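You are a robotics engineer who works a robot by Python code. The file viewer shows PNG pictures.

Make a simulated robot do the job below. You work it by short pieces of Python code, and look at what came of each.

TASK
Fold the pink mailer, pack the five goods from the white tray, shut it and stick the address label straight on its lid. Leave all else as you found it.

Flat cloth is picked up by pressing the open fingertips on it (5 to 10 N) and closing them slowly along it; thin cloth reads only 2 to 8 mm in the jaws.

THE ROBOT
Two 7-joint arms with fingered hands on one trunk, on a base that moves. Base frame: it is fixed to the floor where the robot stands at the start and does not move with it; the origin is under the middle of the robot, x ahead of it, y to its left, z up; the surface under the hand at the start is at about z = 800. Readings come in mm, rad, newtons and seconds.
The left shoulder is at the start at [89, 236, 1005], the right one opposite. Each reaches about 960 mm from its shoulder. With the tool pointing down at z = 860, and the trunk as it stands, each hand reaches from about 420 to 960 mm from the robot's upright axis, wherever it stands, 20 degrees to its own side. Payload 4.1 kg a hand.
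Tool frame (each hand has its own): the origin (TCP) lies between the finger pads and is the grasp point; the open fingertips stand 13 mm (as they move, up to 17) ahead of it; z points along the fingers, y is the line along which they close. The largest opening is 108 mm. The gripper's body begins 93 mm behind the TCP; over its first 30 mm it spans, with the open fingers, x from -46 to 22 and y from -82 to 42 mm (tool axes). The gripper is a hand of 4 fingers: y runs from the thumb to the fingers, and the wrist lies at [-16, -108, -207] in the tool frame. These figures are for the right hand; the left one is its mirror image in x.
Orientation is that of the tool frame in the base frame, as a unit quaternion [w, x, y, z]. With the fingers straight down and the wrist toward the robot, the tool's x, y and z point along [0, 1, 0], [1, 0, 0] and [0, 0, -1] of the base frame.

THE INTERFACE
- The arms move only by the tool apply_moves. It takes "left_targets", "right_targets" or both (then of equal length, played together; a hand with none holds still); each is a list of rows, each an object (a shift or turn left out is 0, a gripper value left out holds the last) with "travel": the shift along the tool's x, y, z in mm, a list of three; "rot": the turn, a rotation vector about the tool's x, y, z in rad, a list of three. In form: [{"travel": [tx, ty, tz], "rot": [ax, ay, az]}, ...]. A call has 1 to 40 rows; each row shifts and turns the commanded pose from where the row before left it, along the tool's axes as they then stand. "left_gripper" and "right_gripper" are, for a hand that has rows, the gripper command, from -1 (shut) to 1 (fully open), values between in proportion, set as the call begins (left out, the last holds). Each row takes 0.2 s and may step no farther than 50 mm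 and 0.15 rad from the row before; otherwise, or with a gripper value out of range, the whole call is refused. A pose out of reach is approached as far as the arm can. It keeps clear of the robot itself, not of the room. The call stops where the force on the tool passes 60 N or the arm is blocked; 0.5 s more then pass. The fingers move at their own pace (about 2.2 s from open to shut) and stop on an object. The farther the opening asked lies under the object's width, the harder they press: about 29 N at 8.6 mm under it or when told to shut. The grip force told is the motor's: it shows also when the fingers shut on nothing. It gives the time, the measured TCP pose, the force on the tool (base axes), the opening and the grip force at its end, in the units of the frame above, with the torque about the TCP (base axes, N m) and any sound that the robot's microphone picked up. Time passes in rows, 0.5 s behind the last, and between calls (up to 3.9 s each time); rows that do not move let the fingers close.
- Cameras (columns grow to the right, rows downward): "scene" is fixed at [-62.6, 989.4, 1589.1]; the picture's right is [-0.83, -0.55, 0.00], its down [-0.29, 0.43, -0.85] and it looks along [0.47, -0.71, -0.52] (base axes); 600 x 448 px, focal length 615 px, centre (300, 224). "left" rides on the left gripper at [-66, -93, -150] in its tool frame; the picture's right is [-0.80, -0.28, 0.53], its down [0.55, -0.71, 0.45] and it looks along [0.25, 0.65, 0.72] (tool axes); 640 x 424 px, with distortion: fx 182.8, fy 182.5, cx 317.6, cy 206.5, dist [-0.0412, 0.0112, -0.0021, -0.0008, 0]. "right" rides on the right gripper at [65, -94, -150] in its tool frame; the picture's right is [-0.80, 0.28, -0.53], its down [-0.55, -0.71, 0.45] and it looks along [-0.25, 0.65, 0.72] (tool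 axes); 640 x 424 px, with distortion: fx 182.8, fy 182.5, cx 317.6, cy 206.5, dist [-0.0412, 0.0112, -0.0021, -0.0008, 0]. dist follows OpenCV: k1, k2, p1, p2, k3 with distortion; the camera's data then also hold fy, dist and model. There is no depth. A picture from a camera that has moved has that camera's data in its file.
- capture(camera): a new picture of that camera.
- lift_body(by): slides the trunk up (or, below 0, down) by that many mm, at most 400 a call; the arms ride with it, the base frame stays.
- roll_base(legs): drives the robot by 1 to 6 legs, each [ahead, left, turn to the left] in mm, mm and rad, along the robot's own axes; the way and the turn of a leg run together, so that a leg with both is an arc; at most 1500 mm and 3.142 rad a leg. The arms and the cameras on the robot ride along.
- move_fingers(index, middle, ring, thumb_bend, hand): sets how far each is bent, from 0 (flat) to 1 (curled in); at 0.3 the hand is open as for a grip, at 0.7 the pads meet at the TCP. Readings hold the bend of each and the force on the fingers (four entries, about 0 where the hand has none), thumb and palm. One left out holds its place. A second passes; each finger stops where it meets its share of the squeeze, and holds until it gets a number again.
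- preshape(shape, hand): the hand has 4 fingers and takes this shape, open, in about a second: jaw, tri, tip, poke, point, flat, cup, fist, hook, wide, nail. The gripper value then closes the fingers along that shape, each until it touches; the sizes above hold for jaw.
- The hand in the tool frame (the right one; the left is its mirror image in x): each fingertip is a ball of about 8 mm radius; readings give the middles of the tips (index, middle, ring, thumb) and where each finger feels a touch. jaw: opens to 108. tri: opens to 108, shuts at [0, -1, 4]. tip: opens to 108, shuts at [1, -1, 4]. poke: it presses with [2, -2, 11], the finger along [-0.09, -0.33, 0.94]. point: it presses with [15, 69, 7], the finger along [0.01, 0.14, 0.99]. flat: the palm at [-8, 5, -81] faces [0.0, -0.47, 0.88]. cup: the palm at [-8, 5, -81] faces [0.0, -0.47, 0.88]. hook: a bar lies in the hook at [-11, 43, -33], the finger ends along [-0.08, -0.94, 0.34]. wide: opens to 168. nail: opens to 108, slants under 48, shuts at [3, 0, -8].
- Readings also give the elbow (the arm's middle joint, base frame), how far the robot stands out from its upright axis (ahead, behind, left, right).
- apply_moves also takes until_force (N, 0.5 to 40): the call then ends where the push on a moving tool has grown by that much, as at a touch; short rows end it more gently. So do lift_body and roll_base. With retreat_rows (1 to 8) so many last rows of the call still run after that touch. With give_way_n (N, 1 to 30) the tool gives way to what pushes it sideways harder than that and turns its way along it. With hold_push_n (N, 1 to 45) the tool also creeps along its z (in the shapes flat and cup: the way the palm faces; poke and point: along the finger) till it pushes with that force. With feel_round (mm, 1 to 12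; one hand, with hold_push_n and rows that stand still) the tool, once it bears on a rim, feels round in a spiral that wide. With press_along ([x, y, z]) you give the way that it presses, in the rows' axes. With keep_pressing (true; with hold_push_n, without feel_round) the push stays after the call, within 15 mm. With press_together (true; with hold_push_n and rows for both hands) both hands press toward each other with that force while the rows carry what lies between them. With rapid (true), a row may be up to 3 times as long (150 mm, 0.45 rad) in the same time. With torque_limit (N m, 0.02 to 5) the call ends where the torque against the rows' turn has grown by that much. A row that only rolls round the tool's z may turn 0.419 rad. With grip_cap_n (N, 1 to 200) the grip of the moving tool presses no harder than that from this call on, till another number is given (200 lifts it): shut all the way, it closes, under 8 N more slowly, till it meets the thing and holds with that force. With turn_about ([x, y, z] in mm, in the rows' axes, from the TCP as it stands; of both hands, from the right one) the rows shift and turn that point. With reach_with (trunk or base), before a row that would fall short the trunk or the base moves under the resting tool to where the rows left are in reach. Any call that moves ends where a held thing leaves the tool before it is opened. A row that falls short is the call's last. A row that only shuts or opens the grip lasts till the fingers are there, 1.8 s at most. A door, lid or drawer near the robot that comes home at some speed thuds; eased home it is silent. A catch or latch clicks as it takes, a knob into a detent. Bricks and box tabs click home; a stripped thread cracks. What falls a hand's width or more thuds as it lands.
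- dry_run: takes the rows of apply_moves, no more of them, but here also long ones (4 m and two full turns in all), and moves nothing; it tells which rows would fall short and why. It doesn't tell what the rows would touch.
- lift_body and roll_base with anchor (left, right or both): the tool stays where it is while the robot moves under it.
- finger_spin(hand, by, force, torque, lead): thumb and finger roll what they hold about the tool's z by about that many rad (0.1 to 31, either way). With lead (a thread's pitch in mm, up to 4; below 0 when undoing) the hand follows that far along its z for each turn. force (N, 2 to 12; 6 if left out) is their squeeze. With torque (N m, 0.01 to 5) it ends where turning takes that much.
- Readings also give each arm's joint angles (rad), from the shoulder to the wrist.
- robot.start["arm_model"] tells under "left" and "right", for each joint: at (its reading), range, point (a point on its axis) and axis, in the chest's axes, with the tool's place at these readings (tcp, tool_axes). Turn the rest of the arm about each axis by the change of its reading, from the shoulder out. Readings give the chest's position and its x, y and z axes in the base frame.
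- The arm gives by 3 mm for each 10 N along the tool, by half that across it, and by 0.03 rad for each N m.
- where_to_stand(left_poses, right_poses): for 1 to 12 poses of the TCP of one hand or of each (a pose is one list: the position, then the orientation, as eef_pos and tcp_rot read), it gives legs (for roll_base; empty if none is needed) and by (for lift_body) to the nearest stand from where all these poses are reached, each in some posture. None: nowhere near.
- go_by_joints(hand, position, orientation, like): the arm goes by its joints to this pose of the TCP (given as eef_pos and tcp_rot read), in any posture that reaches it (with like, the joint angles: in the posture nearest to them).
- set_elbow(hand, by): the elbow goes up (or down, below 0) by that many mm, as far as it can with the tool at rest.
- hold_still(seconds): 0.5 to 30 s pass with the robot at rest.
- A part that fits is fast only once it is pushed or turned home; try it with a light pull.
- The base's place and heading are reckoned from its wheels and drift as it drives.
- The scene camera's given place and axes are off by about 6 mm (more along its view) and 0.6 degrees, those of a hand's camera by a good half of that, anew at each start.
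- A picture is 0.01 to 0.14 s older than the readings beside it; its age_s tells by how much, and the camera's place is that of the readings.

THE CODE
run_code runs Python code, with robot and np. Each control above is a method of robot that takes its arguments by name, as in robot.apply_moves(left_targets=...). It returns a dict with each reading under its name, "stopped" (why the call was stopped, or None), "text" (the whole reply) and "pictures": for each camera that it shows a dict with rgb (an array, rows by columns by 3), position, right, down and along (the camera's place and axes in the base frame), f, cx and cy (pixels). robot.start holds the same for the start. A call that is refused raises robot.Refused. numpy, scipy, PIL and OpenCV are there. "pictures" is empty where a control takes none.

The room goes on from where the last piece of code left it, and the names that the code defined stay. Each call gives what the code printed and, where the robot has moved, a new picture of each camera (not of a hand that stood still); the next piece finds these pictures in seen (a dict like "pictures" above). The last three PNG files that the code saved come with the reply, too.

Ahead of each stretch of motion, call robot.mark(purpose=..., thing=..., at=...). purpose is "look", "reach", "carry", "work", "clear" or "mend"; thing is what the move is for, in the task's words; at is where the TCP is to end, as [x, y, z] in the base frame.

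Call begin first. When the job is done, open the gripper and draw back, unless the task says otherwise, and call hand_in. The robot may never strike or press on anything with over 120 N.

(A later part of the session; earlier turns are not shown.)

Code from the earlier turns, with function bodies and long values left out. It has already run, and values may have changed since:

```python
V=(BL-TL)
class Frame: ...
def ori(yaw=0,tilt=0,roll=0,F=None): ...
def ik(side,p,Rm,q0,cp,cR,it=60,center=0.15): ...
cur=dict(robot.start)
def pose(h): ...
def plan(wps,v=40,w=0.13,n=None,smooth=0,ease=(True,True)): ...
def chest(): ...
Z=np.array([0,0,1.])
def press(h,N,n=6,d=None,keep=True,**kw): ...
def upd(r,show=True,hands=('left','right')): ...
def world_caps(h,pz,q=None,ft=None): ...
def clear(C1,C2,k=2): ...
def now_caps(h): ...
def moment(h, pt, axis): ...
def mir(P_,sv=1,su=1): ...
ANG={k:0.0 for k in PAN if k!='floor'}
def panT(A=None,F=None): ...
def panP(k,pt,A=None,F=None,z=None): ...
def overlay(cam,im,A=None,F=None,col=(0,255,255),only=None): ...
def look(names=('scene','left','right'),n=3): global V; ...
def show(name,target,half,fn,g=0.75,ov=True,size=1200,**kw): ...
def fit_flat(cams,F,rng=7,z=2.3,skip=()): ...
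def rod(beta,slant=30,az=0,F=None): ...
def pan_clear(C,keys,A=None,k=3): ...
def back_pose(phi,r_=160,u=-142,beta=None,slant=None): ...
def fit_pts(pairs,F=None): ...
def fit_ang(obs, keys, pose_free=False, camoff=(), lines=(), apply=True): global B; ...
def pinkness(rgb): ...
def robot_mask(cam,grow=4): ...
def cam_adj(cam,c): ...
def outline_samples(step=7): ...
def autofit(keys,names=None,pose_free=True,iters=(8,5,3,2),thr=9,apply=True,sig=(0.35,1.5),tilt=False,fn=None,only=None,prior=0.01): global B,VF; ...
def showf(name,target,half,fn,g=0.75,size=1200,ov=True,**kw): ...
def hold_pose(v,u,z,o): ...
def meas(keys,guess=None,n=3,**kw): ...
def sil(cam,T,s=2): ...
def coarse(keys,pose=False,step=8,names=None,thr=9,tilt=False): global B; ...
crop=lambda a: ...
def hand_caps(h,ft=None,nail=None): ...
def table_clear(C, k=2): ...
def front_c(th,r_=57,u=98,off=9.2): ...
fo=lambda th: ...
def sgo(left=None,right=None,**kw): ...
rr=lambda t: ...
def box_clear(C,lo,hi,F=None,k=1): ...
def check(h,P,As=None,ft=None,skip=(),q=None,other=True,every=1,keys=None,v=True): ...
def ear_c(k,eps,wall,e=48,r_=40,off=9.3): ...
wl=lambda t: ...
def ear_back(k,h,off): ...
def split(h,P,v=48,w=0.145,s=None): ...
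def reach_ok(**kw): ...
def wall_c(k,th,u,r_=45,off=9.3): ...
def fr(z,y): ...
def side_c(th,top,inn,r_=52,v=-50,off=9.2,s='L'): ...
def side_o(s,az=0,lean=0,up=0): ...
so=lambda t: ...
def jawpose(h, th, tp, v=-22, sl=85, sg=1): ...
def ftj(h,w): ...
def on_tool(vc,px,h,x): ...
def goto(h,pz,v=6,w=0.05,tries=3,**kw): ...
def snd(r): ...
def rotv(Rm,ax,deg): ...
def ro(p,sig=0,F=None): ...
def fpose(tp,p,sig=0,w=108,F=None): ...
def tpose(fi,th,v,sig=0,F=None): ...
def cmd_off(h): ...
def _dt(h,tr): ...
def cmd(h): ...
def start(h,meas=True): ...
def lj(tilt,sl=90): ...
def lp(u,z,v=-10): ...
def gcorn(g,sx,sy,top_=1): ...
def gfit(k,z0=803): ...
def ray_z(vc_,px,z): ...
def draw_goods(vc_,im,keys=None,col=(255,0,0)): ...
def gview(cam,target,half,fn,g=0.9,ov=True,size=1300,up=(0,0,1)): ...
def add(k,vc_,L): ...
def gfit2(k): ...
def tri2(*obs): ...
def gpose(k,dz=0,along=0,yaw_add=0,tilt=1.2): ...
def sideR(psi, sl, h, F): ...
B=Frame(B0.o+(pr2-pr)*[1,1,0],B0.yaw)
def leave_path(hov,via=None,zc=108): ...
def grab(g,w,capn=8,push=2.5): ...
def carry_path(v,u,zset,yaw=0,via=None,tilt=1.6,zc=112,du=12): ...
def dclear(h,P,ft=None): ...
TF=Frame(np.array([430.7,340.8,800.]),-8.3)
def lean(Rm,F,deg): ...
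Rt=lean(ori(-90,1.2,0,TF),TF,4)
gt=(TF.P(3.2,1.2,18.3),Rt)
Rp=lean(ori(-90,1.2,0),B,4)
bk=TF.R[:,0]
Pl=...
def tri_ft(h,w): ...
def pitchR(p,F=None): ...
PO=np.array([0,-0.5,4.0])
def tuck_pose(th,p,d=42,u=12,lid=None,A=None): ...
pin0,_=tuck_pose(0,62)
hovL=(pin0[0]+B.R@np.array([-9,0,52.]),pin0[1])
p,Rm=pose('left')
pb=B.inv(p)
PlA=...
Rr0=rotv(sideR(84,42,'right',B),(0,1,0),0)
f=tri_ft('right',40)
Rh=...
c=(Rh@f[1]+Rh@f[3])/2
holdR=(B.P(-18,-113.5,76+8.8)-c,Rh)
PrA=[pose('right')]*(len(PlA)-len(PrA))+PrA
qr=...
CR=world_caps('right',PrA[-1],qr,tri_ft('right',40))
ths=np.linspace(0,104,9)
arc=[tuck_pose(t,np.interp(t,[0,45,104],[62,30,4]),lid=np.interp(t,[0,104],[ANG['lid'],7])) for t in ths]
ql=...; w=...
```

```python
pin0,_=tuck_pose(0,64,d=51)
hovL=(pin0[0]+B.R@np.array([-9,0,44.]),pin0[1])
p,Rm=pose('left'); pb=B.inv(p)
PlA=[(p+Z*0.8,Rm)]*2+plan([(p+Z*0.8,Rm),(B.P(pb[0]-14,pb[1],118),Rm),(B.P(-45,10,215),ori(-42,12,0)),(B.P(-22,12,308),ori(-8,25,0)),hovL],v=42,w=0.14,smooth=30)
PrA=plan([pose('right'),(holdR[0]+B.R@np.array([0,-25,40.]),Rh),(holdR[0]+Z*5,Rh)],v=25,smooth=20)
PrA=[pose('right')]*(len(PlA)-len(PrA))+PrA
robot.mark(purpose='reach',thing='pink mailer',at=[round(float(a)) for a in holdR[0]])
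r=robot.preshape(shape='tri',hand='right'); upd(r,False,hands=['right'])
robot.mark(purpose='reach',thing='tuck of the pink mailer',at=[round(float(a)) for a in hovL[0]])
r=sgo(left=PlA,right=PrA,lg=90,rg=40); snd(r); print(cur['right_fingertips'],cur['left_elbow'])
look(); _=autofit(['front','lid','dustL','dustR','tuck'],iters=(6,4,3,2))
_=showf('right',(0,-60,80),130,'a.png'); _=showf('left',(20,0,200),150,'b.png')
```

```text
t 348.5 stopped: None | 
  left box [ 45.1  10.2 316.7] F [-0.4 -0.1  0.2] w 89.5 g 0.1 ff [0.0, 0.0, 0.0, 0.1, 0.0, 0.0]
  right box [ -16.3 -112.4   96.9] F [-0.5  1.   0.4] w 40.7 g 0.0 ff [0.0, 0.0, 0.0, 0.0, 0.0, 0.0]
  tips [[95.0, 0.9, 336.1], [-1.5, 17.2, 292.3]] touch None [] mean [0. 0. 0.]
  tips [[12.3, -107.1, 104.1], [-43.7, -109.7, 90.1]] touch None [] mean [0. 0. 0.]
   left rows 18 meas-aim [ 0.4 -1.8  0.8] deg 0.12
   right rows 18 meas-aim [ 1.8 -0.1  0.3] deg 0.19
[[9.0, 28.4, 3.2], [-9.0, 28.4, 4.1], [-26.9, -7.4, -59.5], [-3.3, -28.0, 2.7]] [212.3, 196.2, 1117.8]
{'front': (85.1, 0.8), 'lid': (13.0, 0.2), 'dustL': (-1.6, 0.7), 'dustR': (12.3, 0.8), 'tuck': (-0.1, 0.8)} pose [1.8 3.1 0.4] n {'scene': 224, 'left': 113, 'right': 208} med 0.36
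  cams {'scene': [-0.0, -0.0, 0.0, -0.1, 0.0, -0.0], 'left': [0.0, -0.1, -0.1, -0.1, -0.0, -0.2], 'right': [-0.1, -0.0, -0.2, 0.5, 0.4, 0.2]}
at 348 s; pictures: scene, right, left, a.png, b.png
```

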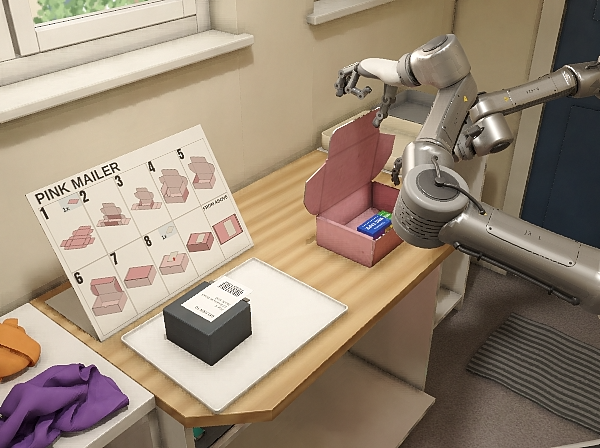

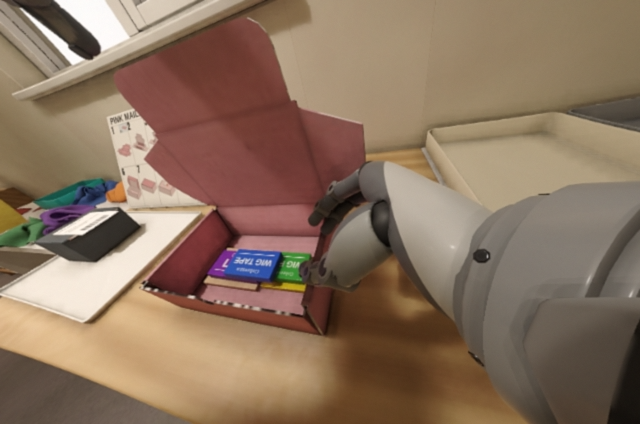

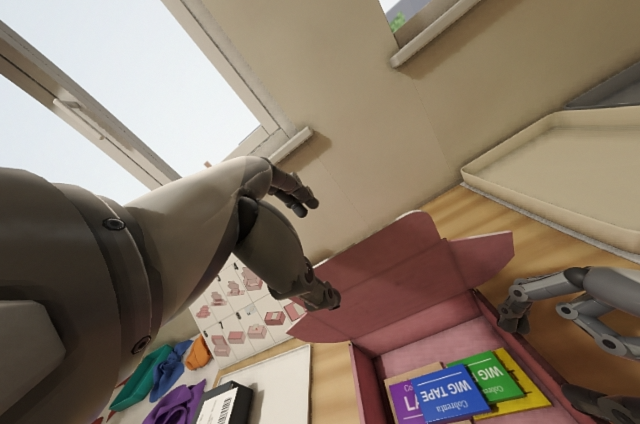

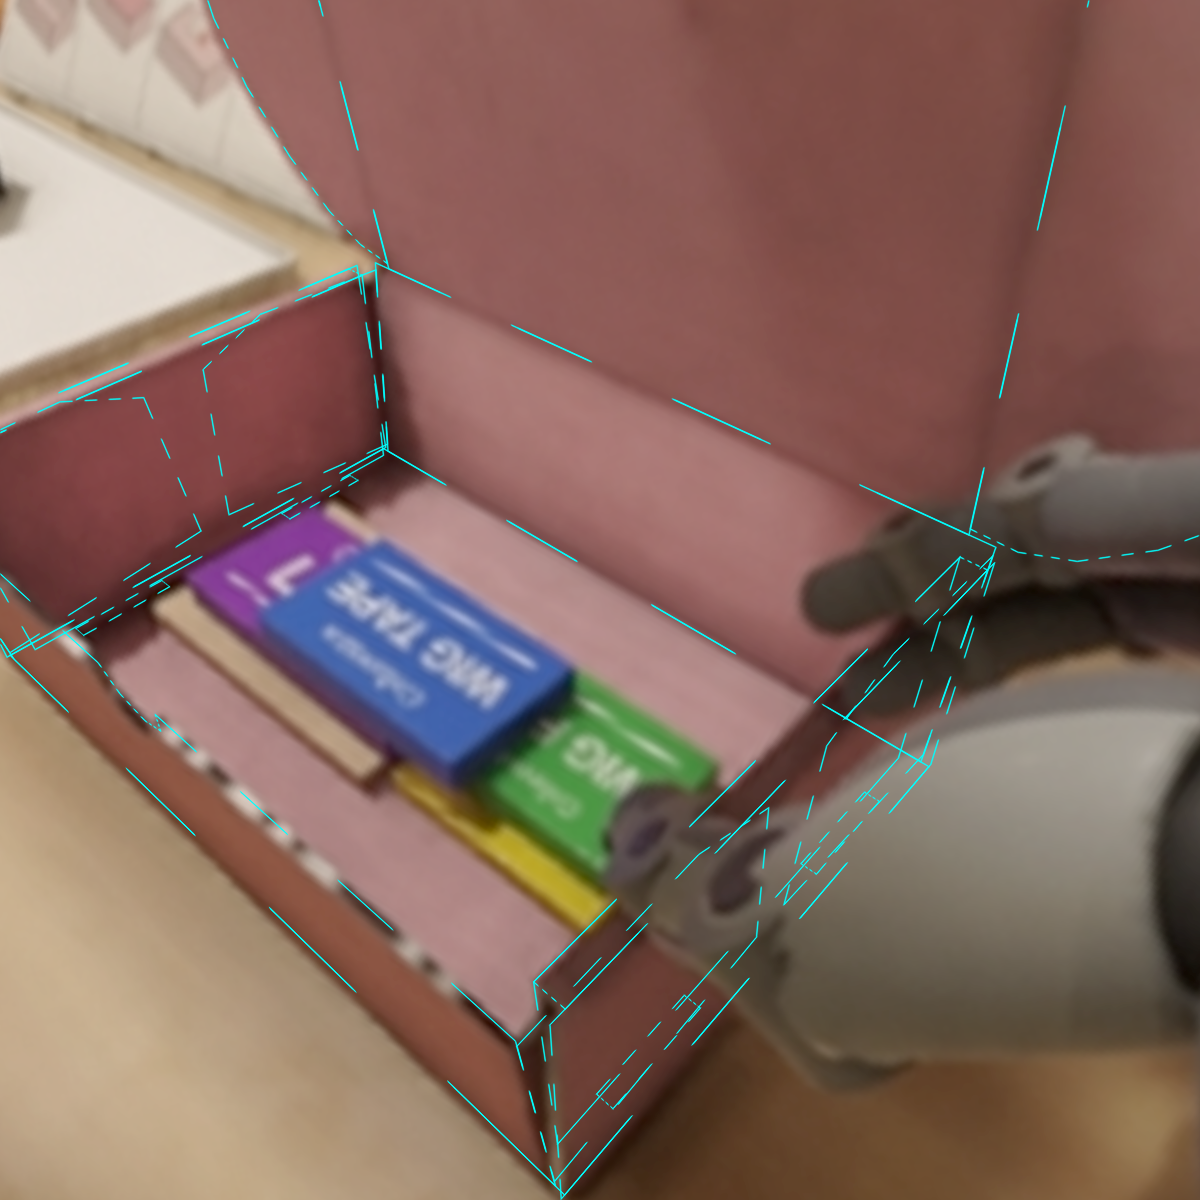

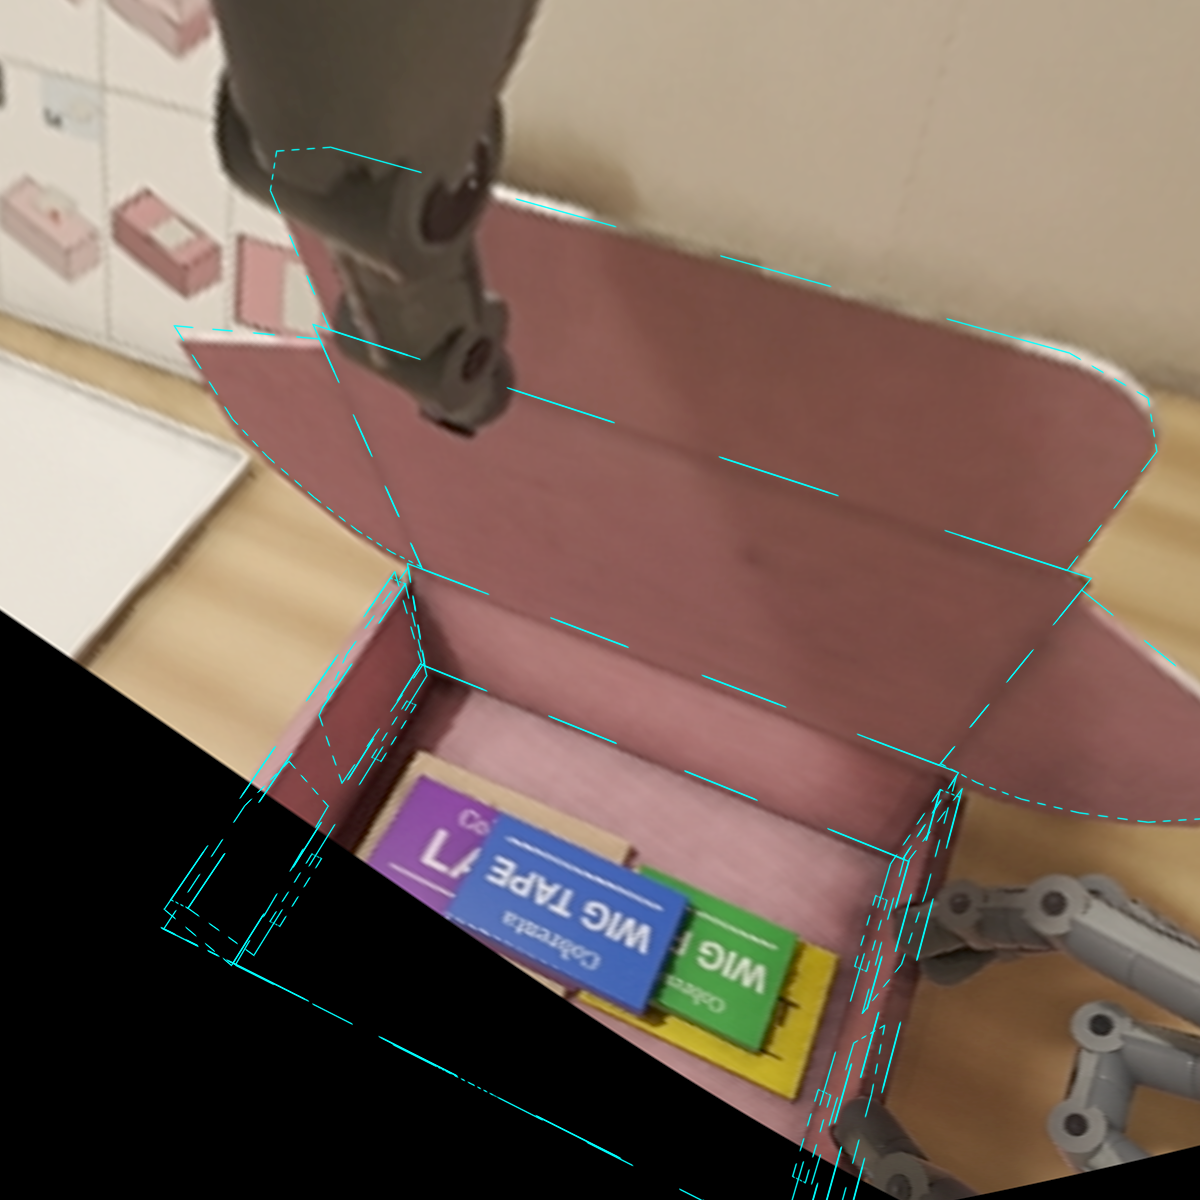

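```python
B=Frame(B.P(-0.6,-1.0,0),B.yaw-0.15)
f=np.array(cur['right_fingertips']); Rh=rotv(pose('right')[1],(0,0,1),9); 
c=(Rh@f[1]+Rh@f[3])/2; print(np.round((B.R.T@(Rh@f.T)).T-B.R.T@c,1))
holdR=(B.P(-18,-113,76+8.8)-c,Rh)
pin0,_=tuck_pose(0,64,d=51)
PlB=plan([pose('left'),pin0],n=7)
PrB=plan([pose('right'),(holdR[0]+Z*3,Rh),(holdR[0]+Z*0.8,Rh)],n=4)
robot.mark(purpose='reach',thing='tuck of the pink mailer',at=[round(float(a)) for a in pin0[0]])
r=sgo(left=PlB,right=PrB,lg=22); snd(r)
r=press('right',8,n=4); print(cur.get('right_touch'))
look(); _=showf('right',(0,-60,150),170,'a.png'); _=showf('left',(50,10,250),70,'b.png')
```

```text
[[ 26.5  11.1  14. ]
 [ 28.4  -0.1   0. ]
 [ -7.2 -61.3  25.3]
 [-28.4   0.1  -0. ]]
t 350.4 stopped: None | 
  left box [ 55.8  13.7 270.3] F [-0.2 -0.2  0.1] w 22.0 g 0.1 ff [0.0, 0.0, 0.0, 0.1, 0.0, 0.1]
  right box [ -17.8 -112.3   93.2] F [ 0.8 -0.9  2.9] w 40.6 g 0.2 ff [0.1, 0.8, 0.1, 0.0, 2.1, 0.0]
  tips [[73.7, 3.6, 273.9], [39.8, 14.8, 260.2]] touch None [] mean [0. 0. 0.]
  tips [[9.7, -102.7, 100.3], [-44.1, -112.8, 86.2]] touch [None, [-13.6, 25.3, 13.0], None, [-8.5, -28.7, 12.1]] [[9.0, -110.4, 76.7], [-45.2, -110.1, 76.3]] mean [0. 0. 0.]
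   left rows 7 meas-aim [ 2.6  1.7 -1.6] deg 0.15
   right rows 7 meas-aim [ 1.1 -0.8  0.8] deg 0.17
t 351.7 stopped: None | 
  right box [ -17.3 -112.6   93.2] F [-0.6 -0.2  6.8] w 40.6 g 0.1 ff [0.0, 1.1, 0.0, 0.1, 6.2, 0.0]
  tips [[10.2, -103.0, 100.3], [-45.0, -112.9, 87.6]] touch [None, [-13.9, 25.8, 13.1], None, [-7.6, -29.7, 12.2]] [[10.0, -110.8, 76.4], [-45.8, -109.7, 76.9]] mean [ 0.26 -0.17  7.57]
   right rows 4 meas-aim [ 0.5 -0.2  0. ] deg 0.2
[None, [-13.9, 25.8, 13.1], None, [-7.6, -29.7, 12.2]]
at 352 s; pictures: scene, right, left, a.png, b.png
```

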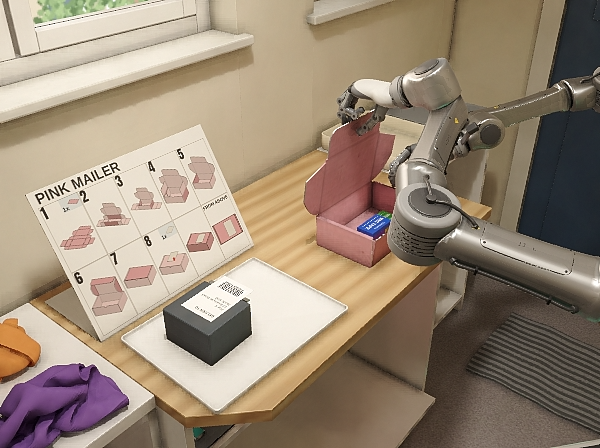

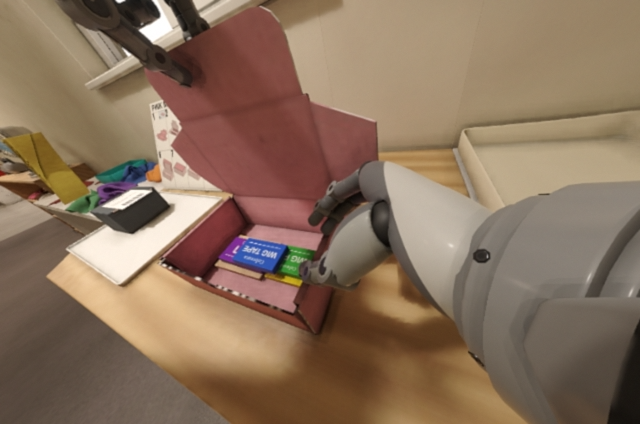

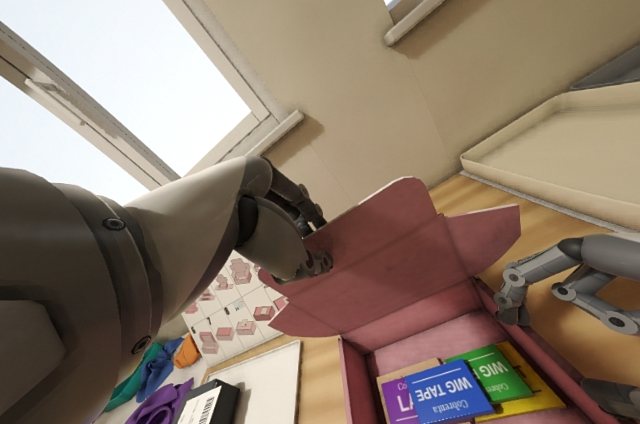

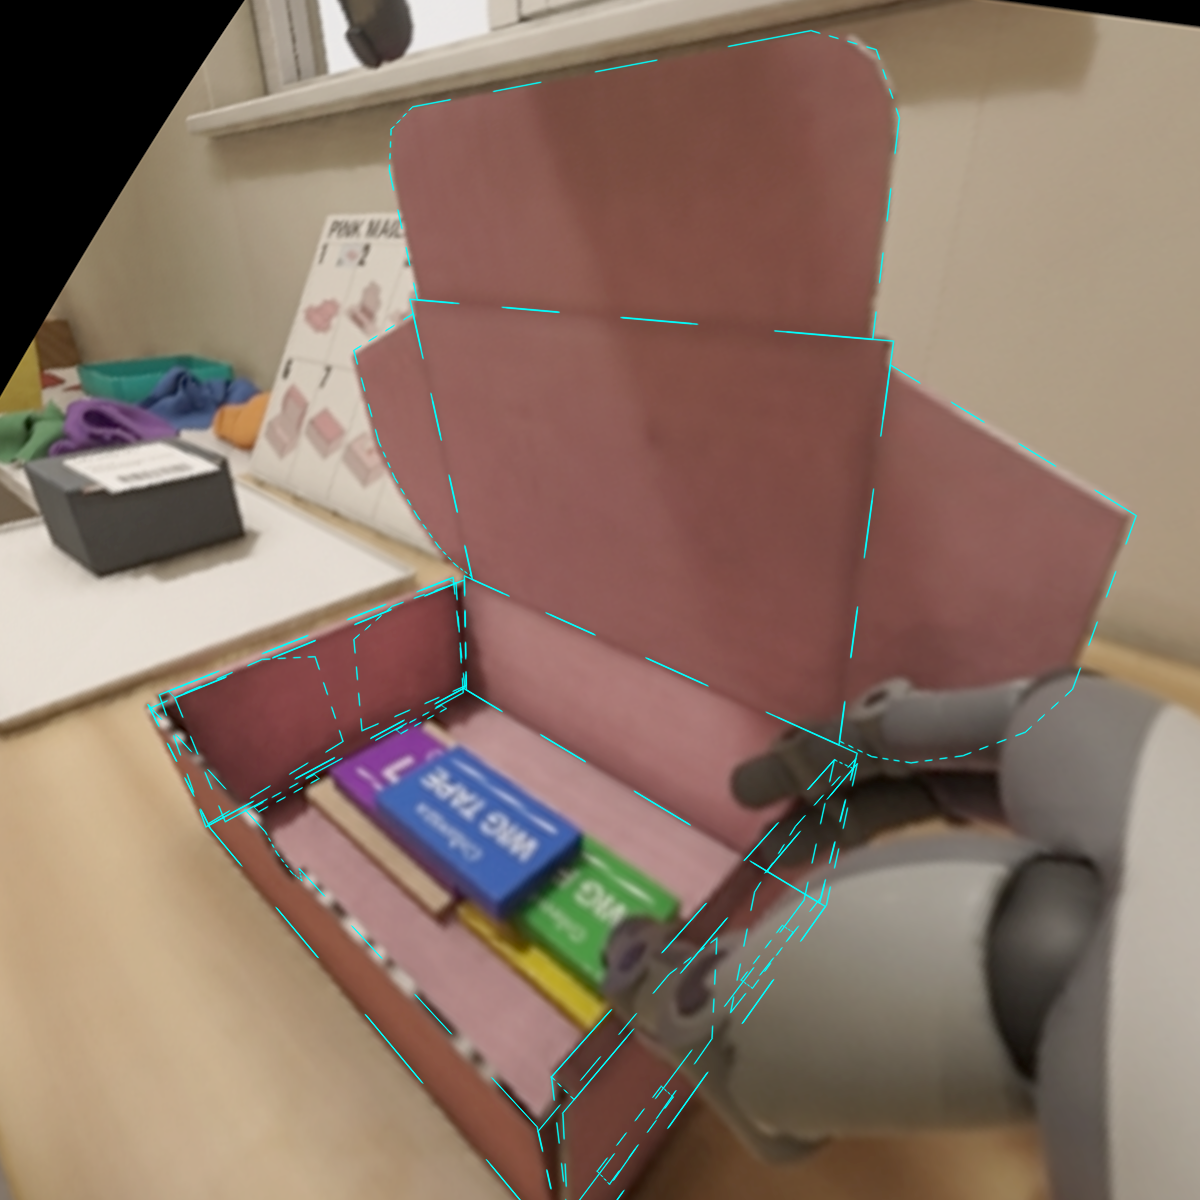

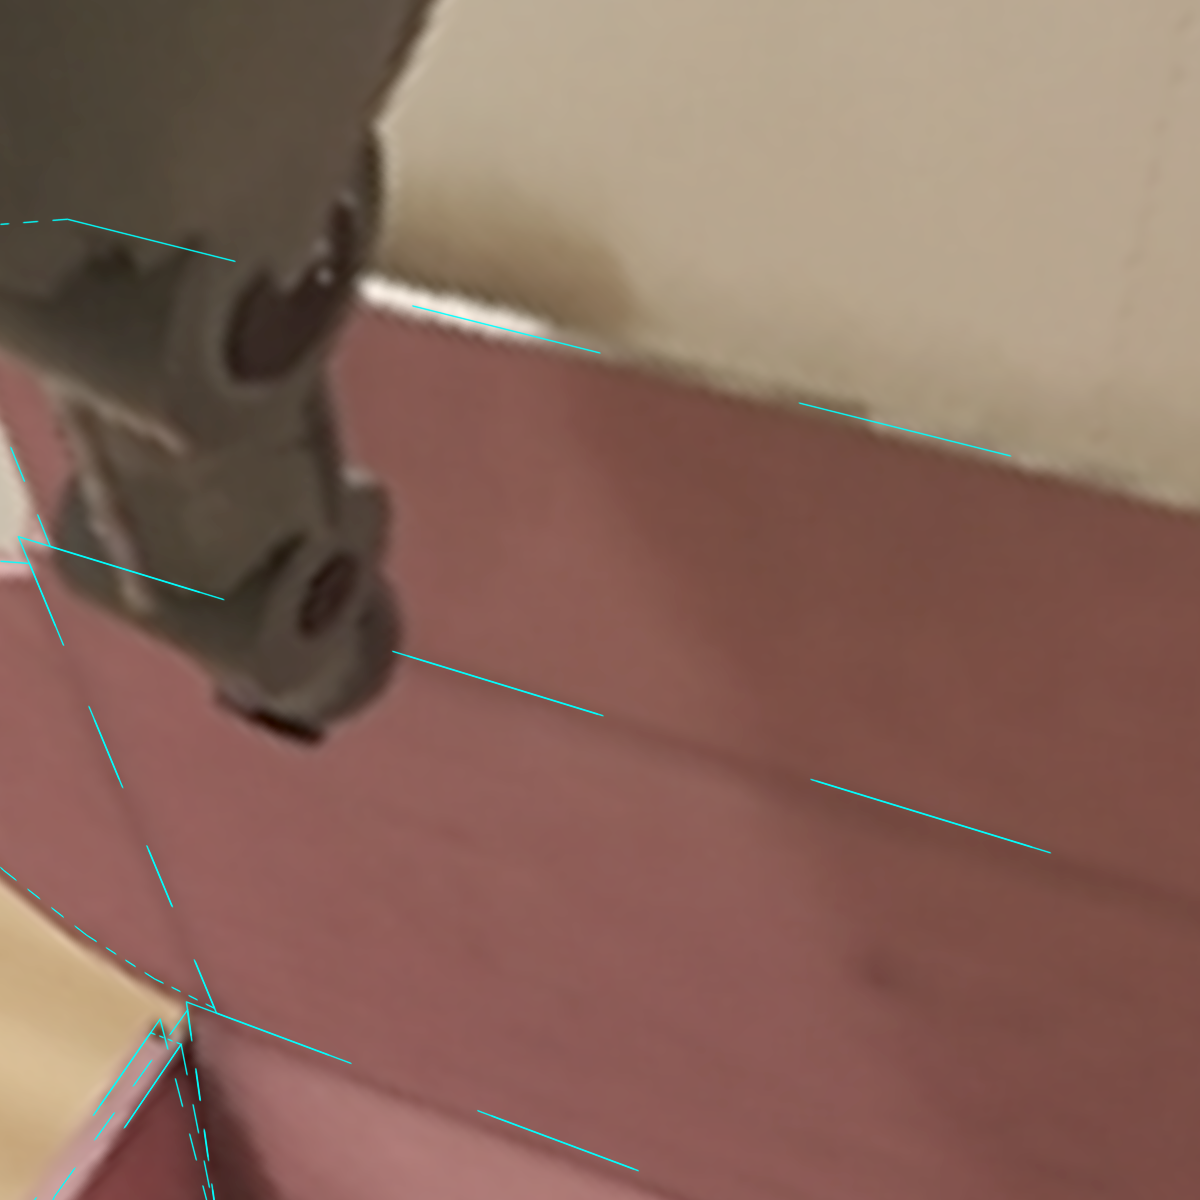

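```python
p,Rm=pose('left'); T_=panT()['tuck']; loc=(p+Rm@PO-T_[1])@T_[0]; print(loc); dT=float(loc[0]-292); uT=float(loc[1])
ths=[5,13,22,31,40,47]
arc=[tuck_pose(t,np.interp(t,[0,47],[64,32]),d=dT,u=uT,lid=np.interp(t,[0,47],[ANG['lid'],7.5])) for t in ths]
P=[(p,Rm)]*3+[a[0] for a in arc]
robot.mark(purpose='work',thing='tuck of the pink mailer',at=[round(float(a)) for a in tuck_pose(96,10,d=dT,u=uT,lid=2)[0][0]])
r=sgo(left=P,lg=0,grip_cap_n=200); snd(r); print(cur['left_fingertips'],cur['left_elbow'],cur['left_joint angles'])
ANG.update(arc[-1][1]); look(); _=show('right',(30,-20,170),150,'a.png'); _=show('scene',(30,0,170),190,'b.png')
```

```text
[341.44488129  13.71591965  -0.72301154]
t 354.1 stopped: None | 
  left box [ 31.7  16.  259.2] F [-4.   2.2 10.9] w 0.6 g 29.2 ff [17.1, 13.1, 0.0, 0.1, 27.1, 0.1]
  tips [[38.5, 5.7, 262.3], [30.7, 14.1, 252.7]] touch [[-9.6, 2.8, 2.3], [9.5, 3.1, 1.7], None, [-1.6, -2.1, 3.5]] [[35.1, 6.4, 260.4], [34.7, 25.5, 260.9], [33.5, 14.4, 255.6]] mean [0. 0. 0.]
   left rows 9 meas-aim [-3.1  2.3  5.6] deg 0.2
[[-10.3, 6.2, 4.2], [9.1, 6.8, 3.7], [27.5, -5.5, -71.2], [-1.9, -6.1, 2.6]] [216.2, 243.1, 1015.0] [1.443, 0.667, -1.255, 1.85, -0.101, -1.381, 1.595]
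at 354 s; pictures: scene, left, a.png, b.png
```

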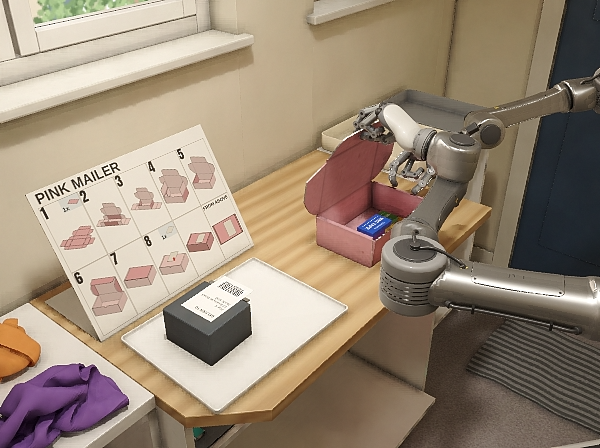

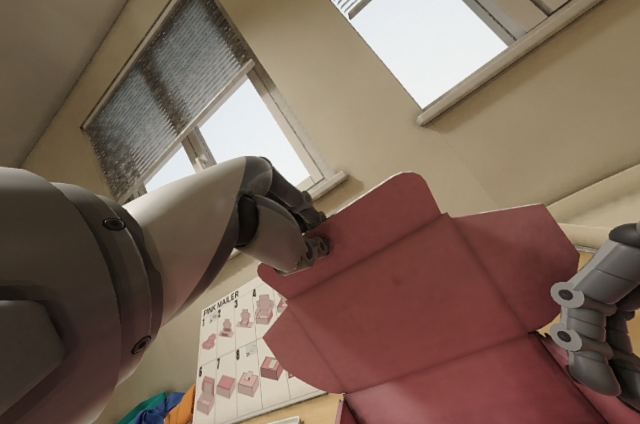

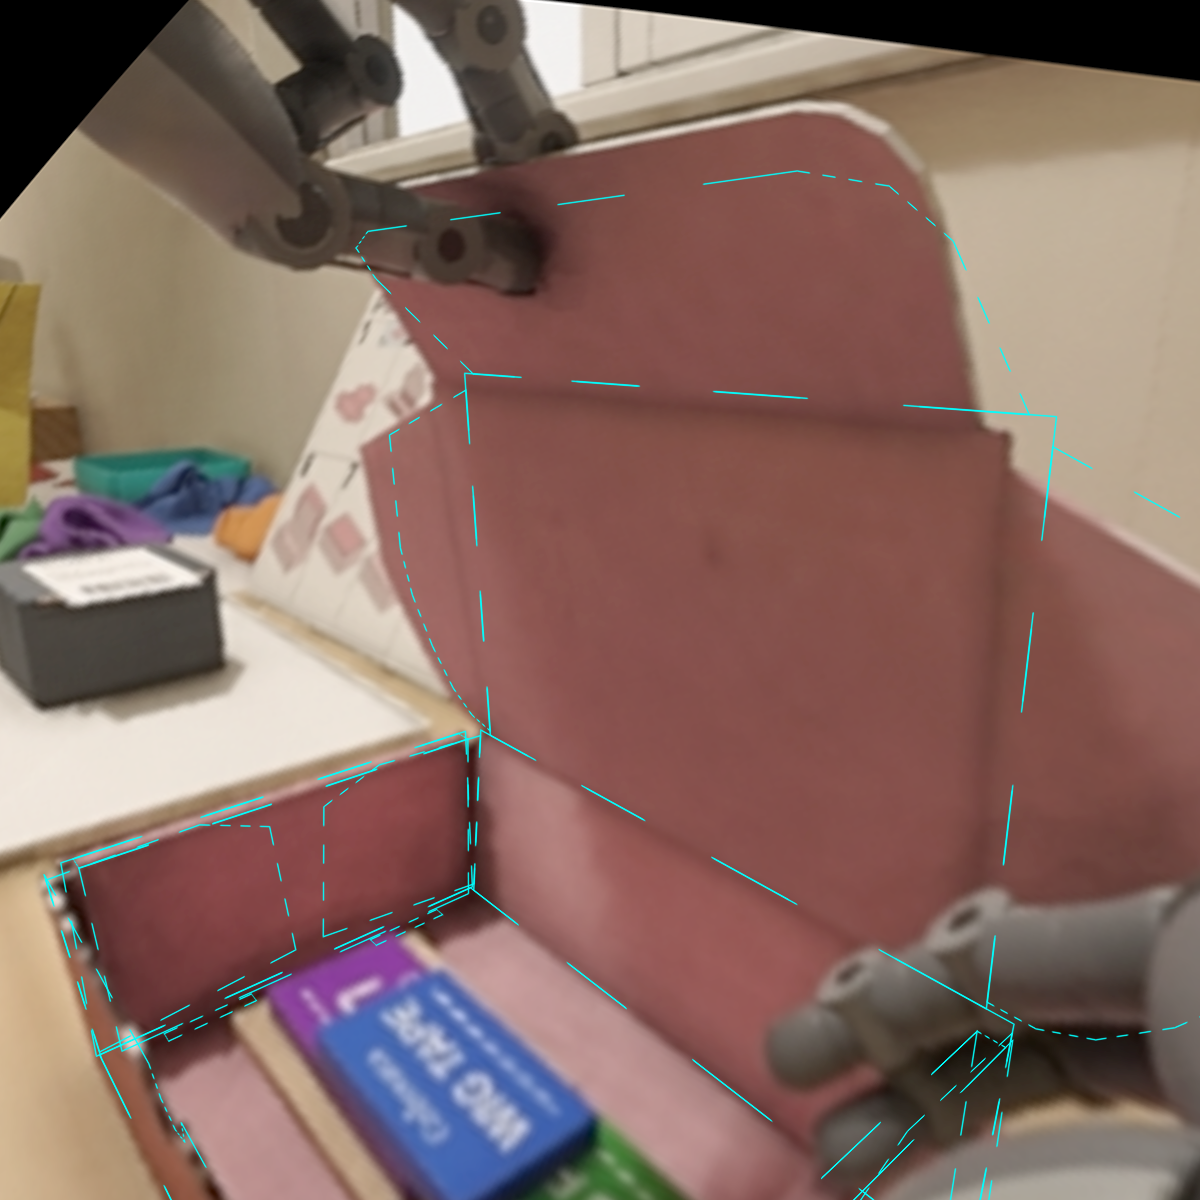

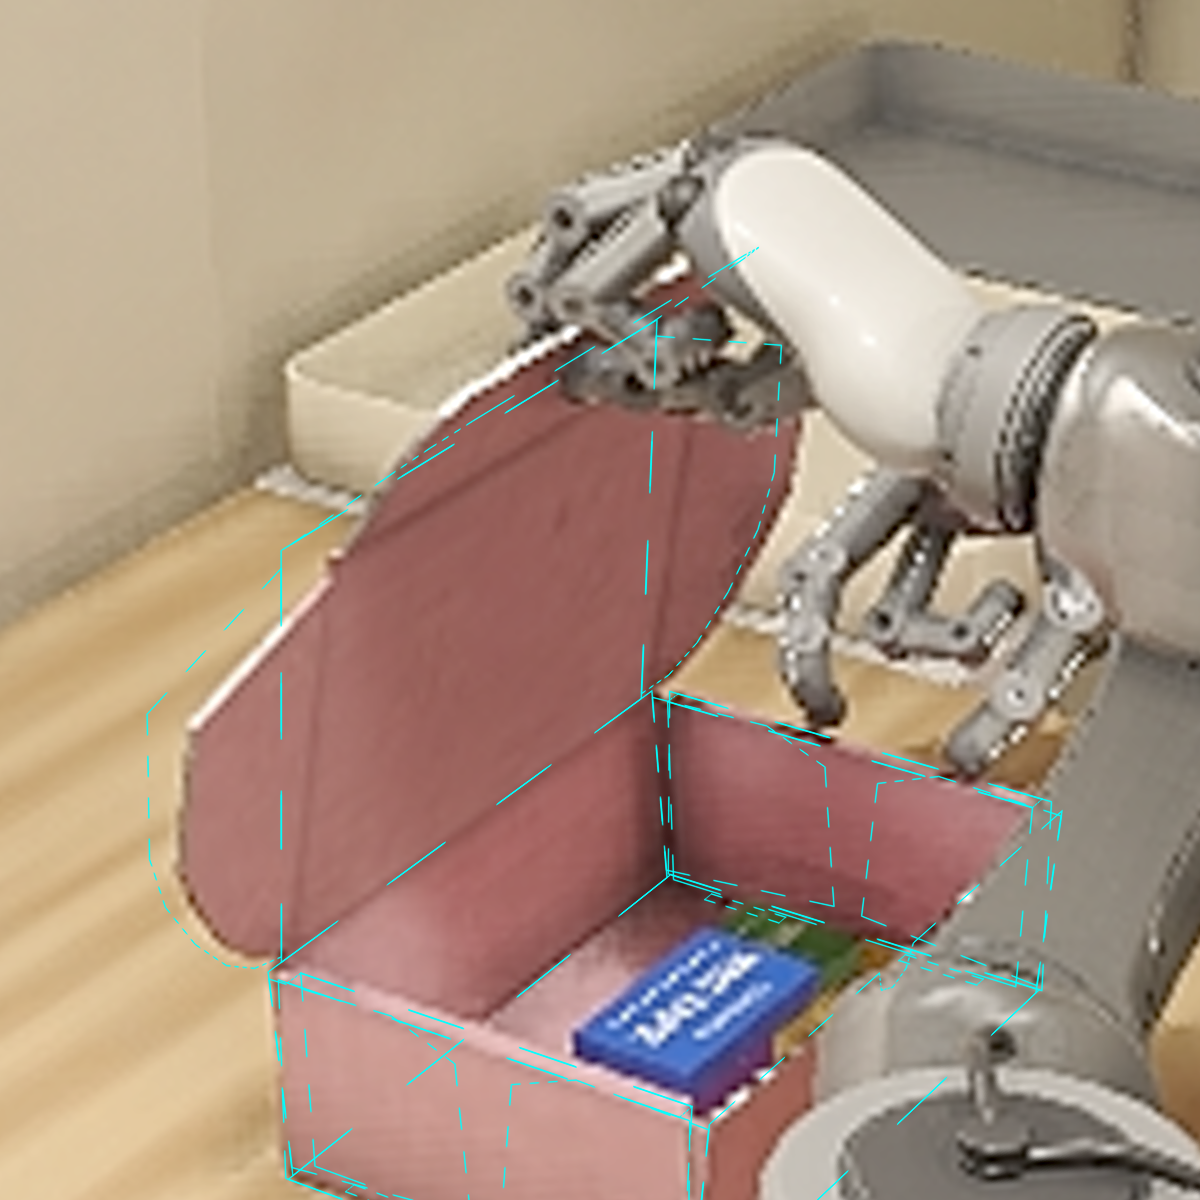

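```python
ANG.update(lid=14,tuck=22)
_=autofit(['front','lid','dustL','dustR','tuck'],iters=(10,6,4,3,2))
def crease_moment(h,pt,ax):
    p,_=pose(h); F=np.array(cur[h+'_contact_force']); T=np.array(cur[h+'_torque']); return float((T+np.cross((p-pt)/1000,F))@ax)
C=panP('tuck',(292,0)); H=panP('lid',(147.5,0)); print(cur['left_torque'],cur['left_contact_force'],B.inv(C))
print('M tuck',crease_moment('left',C,B.R[:,1]),'M lid',crease_moment('left',H,B.R[:,1]))
p,Rm=pose('left'); T_=panT()['tuck']; print((p+Rm@np.array(cur['left_touch'][0])-T_[1])@T_[0],(p+Rm@np.array(cur['left_touch'][3])-T_[1])@T_[0])
_=showf('right',(30,-20,170),150,'a.png')
```

```text
{'front': (93.0, 0.7), 'lid': (13.6, 0.2), 'dustL': (-0.2, 0.6), 'dustR': (10.1, 0.8), 'tuck': (23.4, 0.6)} pose [ 0.8  2.2 -0.3] n {'scene': 184, 'left': 83, 'right': 189} med 0.41
  cams {'scene': [-0.0, -0.1, 0.0, -0.1, -0.0, -0.0], 'left': [-0.0, -0.1, 0.3, 0.1, 0.5, -0.4], 'right': [0.4, 0.0, -0.4, 0.3, -0.3, -0.5]}
[-0.06, 0.13, 0.0] [-3.8, 2.6, 10.9] [6.00863138e+01 1.42108547e-14 2.17341799e+02]
M tuck 0.272914796484983 M lid -0.08104738481632498
[342.20292013   4.41058587   0.57124227] [338.95196536  12.38844305   4.47445735]
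at 354 s; pictures: a.png
```

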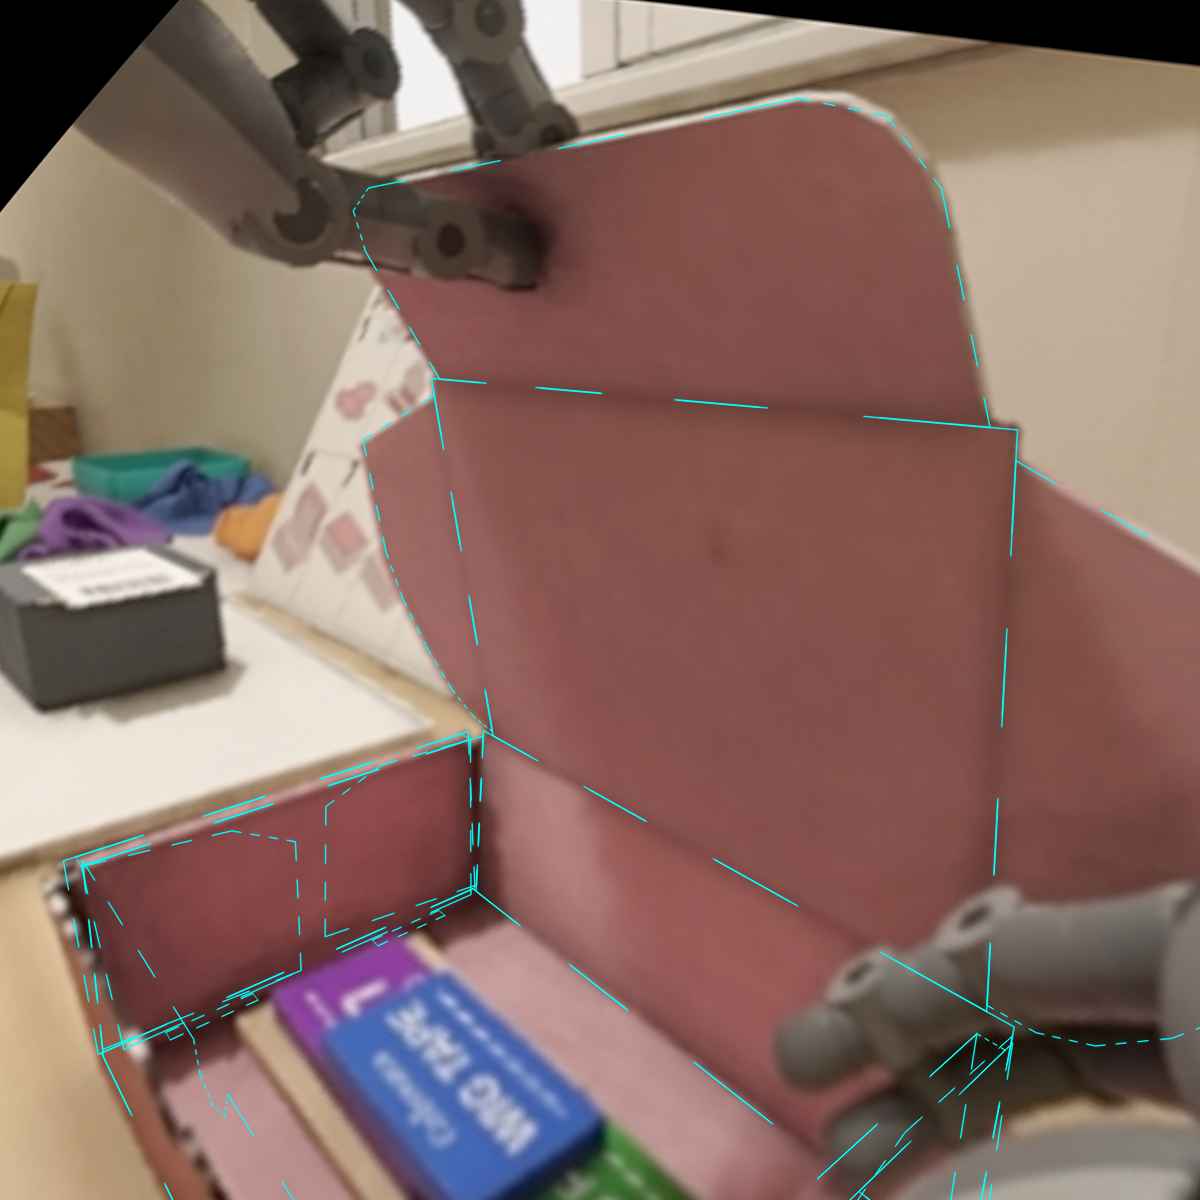

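```python
ANG['front']=84.8; B=Frame(B.P(-0.4,-1.2,0),B.yaw+0.15)
dT=48.0; uT=14
ths=[55,64,73,82,90,97,101]
arc=[tuck_pose(t,np.interp(t,[47,101],[32,9]),d=dT,u=uT,lid=np.interp(t,[47,101],[7.5,3])) for t in ths]
P=[a[0] for a in arc]
CR=now_caps('right'); ql=np.array(cur['left_joint angles'])
for pz,A in arc[::2]: ql,w=check('left',[pz],As=[A],q=ql,other=CR,skip=[(a,'tuck') for a in('idx3','mid3','th3')])
r=sgo(left=P); snd(r); print(cur['left_fingertips'],cur['left_elbow'],cur['left_joint angles'],cur['right_contact_force'])
ANG.update(arc[-1][1]); look(); _=autofit(['lid','dustL','dustR','tuck'],iters=(10,6,4,3,2))
C=panP('tuck',(292,0)); print('M tuck',crease_moment('left',C,B.R[:,1]))
_=showf('right',(30,-20,170),150,'a.png'); _=showf('scene',(30,0,170),190,'b.png')
```

```text
0 e0 m0.66 [ 1.8 -0.2 -1.3  1.6] [(3, 'th2', 'tuck'), (11, 'idx2', 'tuck'), (11, 'mid2', 'tuck')] [(134, 'fore', 'table')] [(105, 'cam', 'cam')]
0 e0 m0.68 [ 1.8 -0.4 -1.3  1.7] [(1, 'th2', 'tuck'), (13, 'idx2', 'tuck'), (13, 'mid2', 'tuck')] [(95, 'wrist2', 'table')] [(108, 'cam', 'cam')]
0 e0 m0.71 [ 1.7 -0.7 -1.3  1.8] [(-1, 'th2', 'tuck'), (14, 'idx2', 'tuck'), (14, 'mid2', 'tuck')] [(57, 'wrist2', 'table')] [(104, 'cam', 'th2')]
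0 e0 m0.73 [ 1.6 -0.8 -1.3  1.8] [(-2, 'th2', 'tuck'), (15, 'idx2', 'tuck'), (15, 'mid2', 'tuck')] [(33, 'wrist2', 'table')] [(89, 'cam', 'th2')]
t 356.0 stopped: None | 
  left box [ 33.2  12.9 216.7] F [-1.5  1.7  7. ] w 0.1 g 29.0 ff [19.9, 14.2, 0.0, 0.0, 26.0, 0.0]
  tips [[38.3, 2.7, 221.0], [34.9, 12.1, 208.3]] touch [[-10.4, 1.3, 5.1], [15.6, 1.1, 6.7], None, [-0.7, -2.5, 0.7]] [[38.4, 2.5, 217.2], [40.1, 28.5, 216.8], [33.6, 12.2, 214.1]] mean [0. 0. 0.]
   left rows 7 meas-aim [-2.1 -1.1  4.1] deg 0.64
[[-10.2, 5.0, 4.4], [12.5, 4.7, 2.4], [27.5, -5.5, -71.2], [-0.8, -8.1, 2.9]] [211.5, 238.5, 951.2] [1.299, 0.613, -1.386, 1.667, -0.742, -1.356, 1.895] [1.9, -0.8, 5.1]
{'lid': (3.5, 0.3), 'dustL': (0.5, 0.9), 'dustR': (11.0, 1.3), 'tuck': (96.1, 0.5)} pose [ 1.4  1.4 -0.4] n {'scene': 222, 'left': 70, 'right': 181} med 0.42
  cams {'scene': [-0.1, -0.1, -0.0, -0.1, 0.0, 0.0], 'left': [-0.1, 0.1, 0.2, -0.1, -0.0, -1.2], 'right': [0.3, 0.1, -0.2, 0.2, -0.6, 0.3]}
M tuck 0.15568361600738317
at 356 s; pictures: scene, left, a.png, b.png
```

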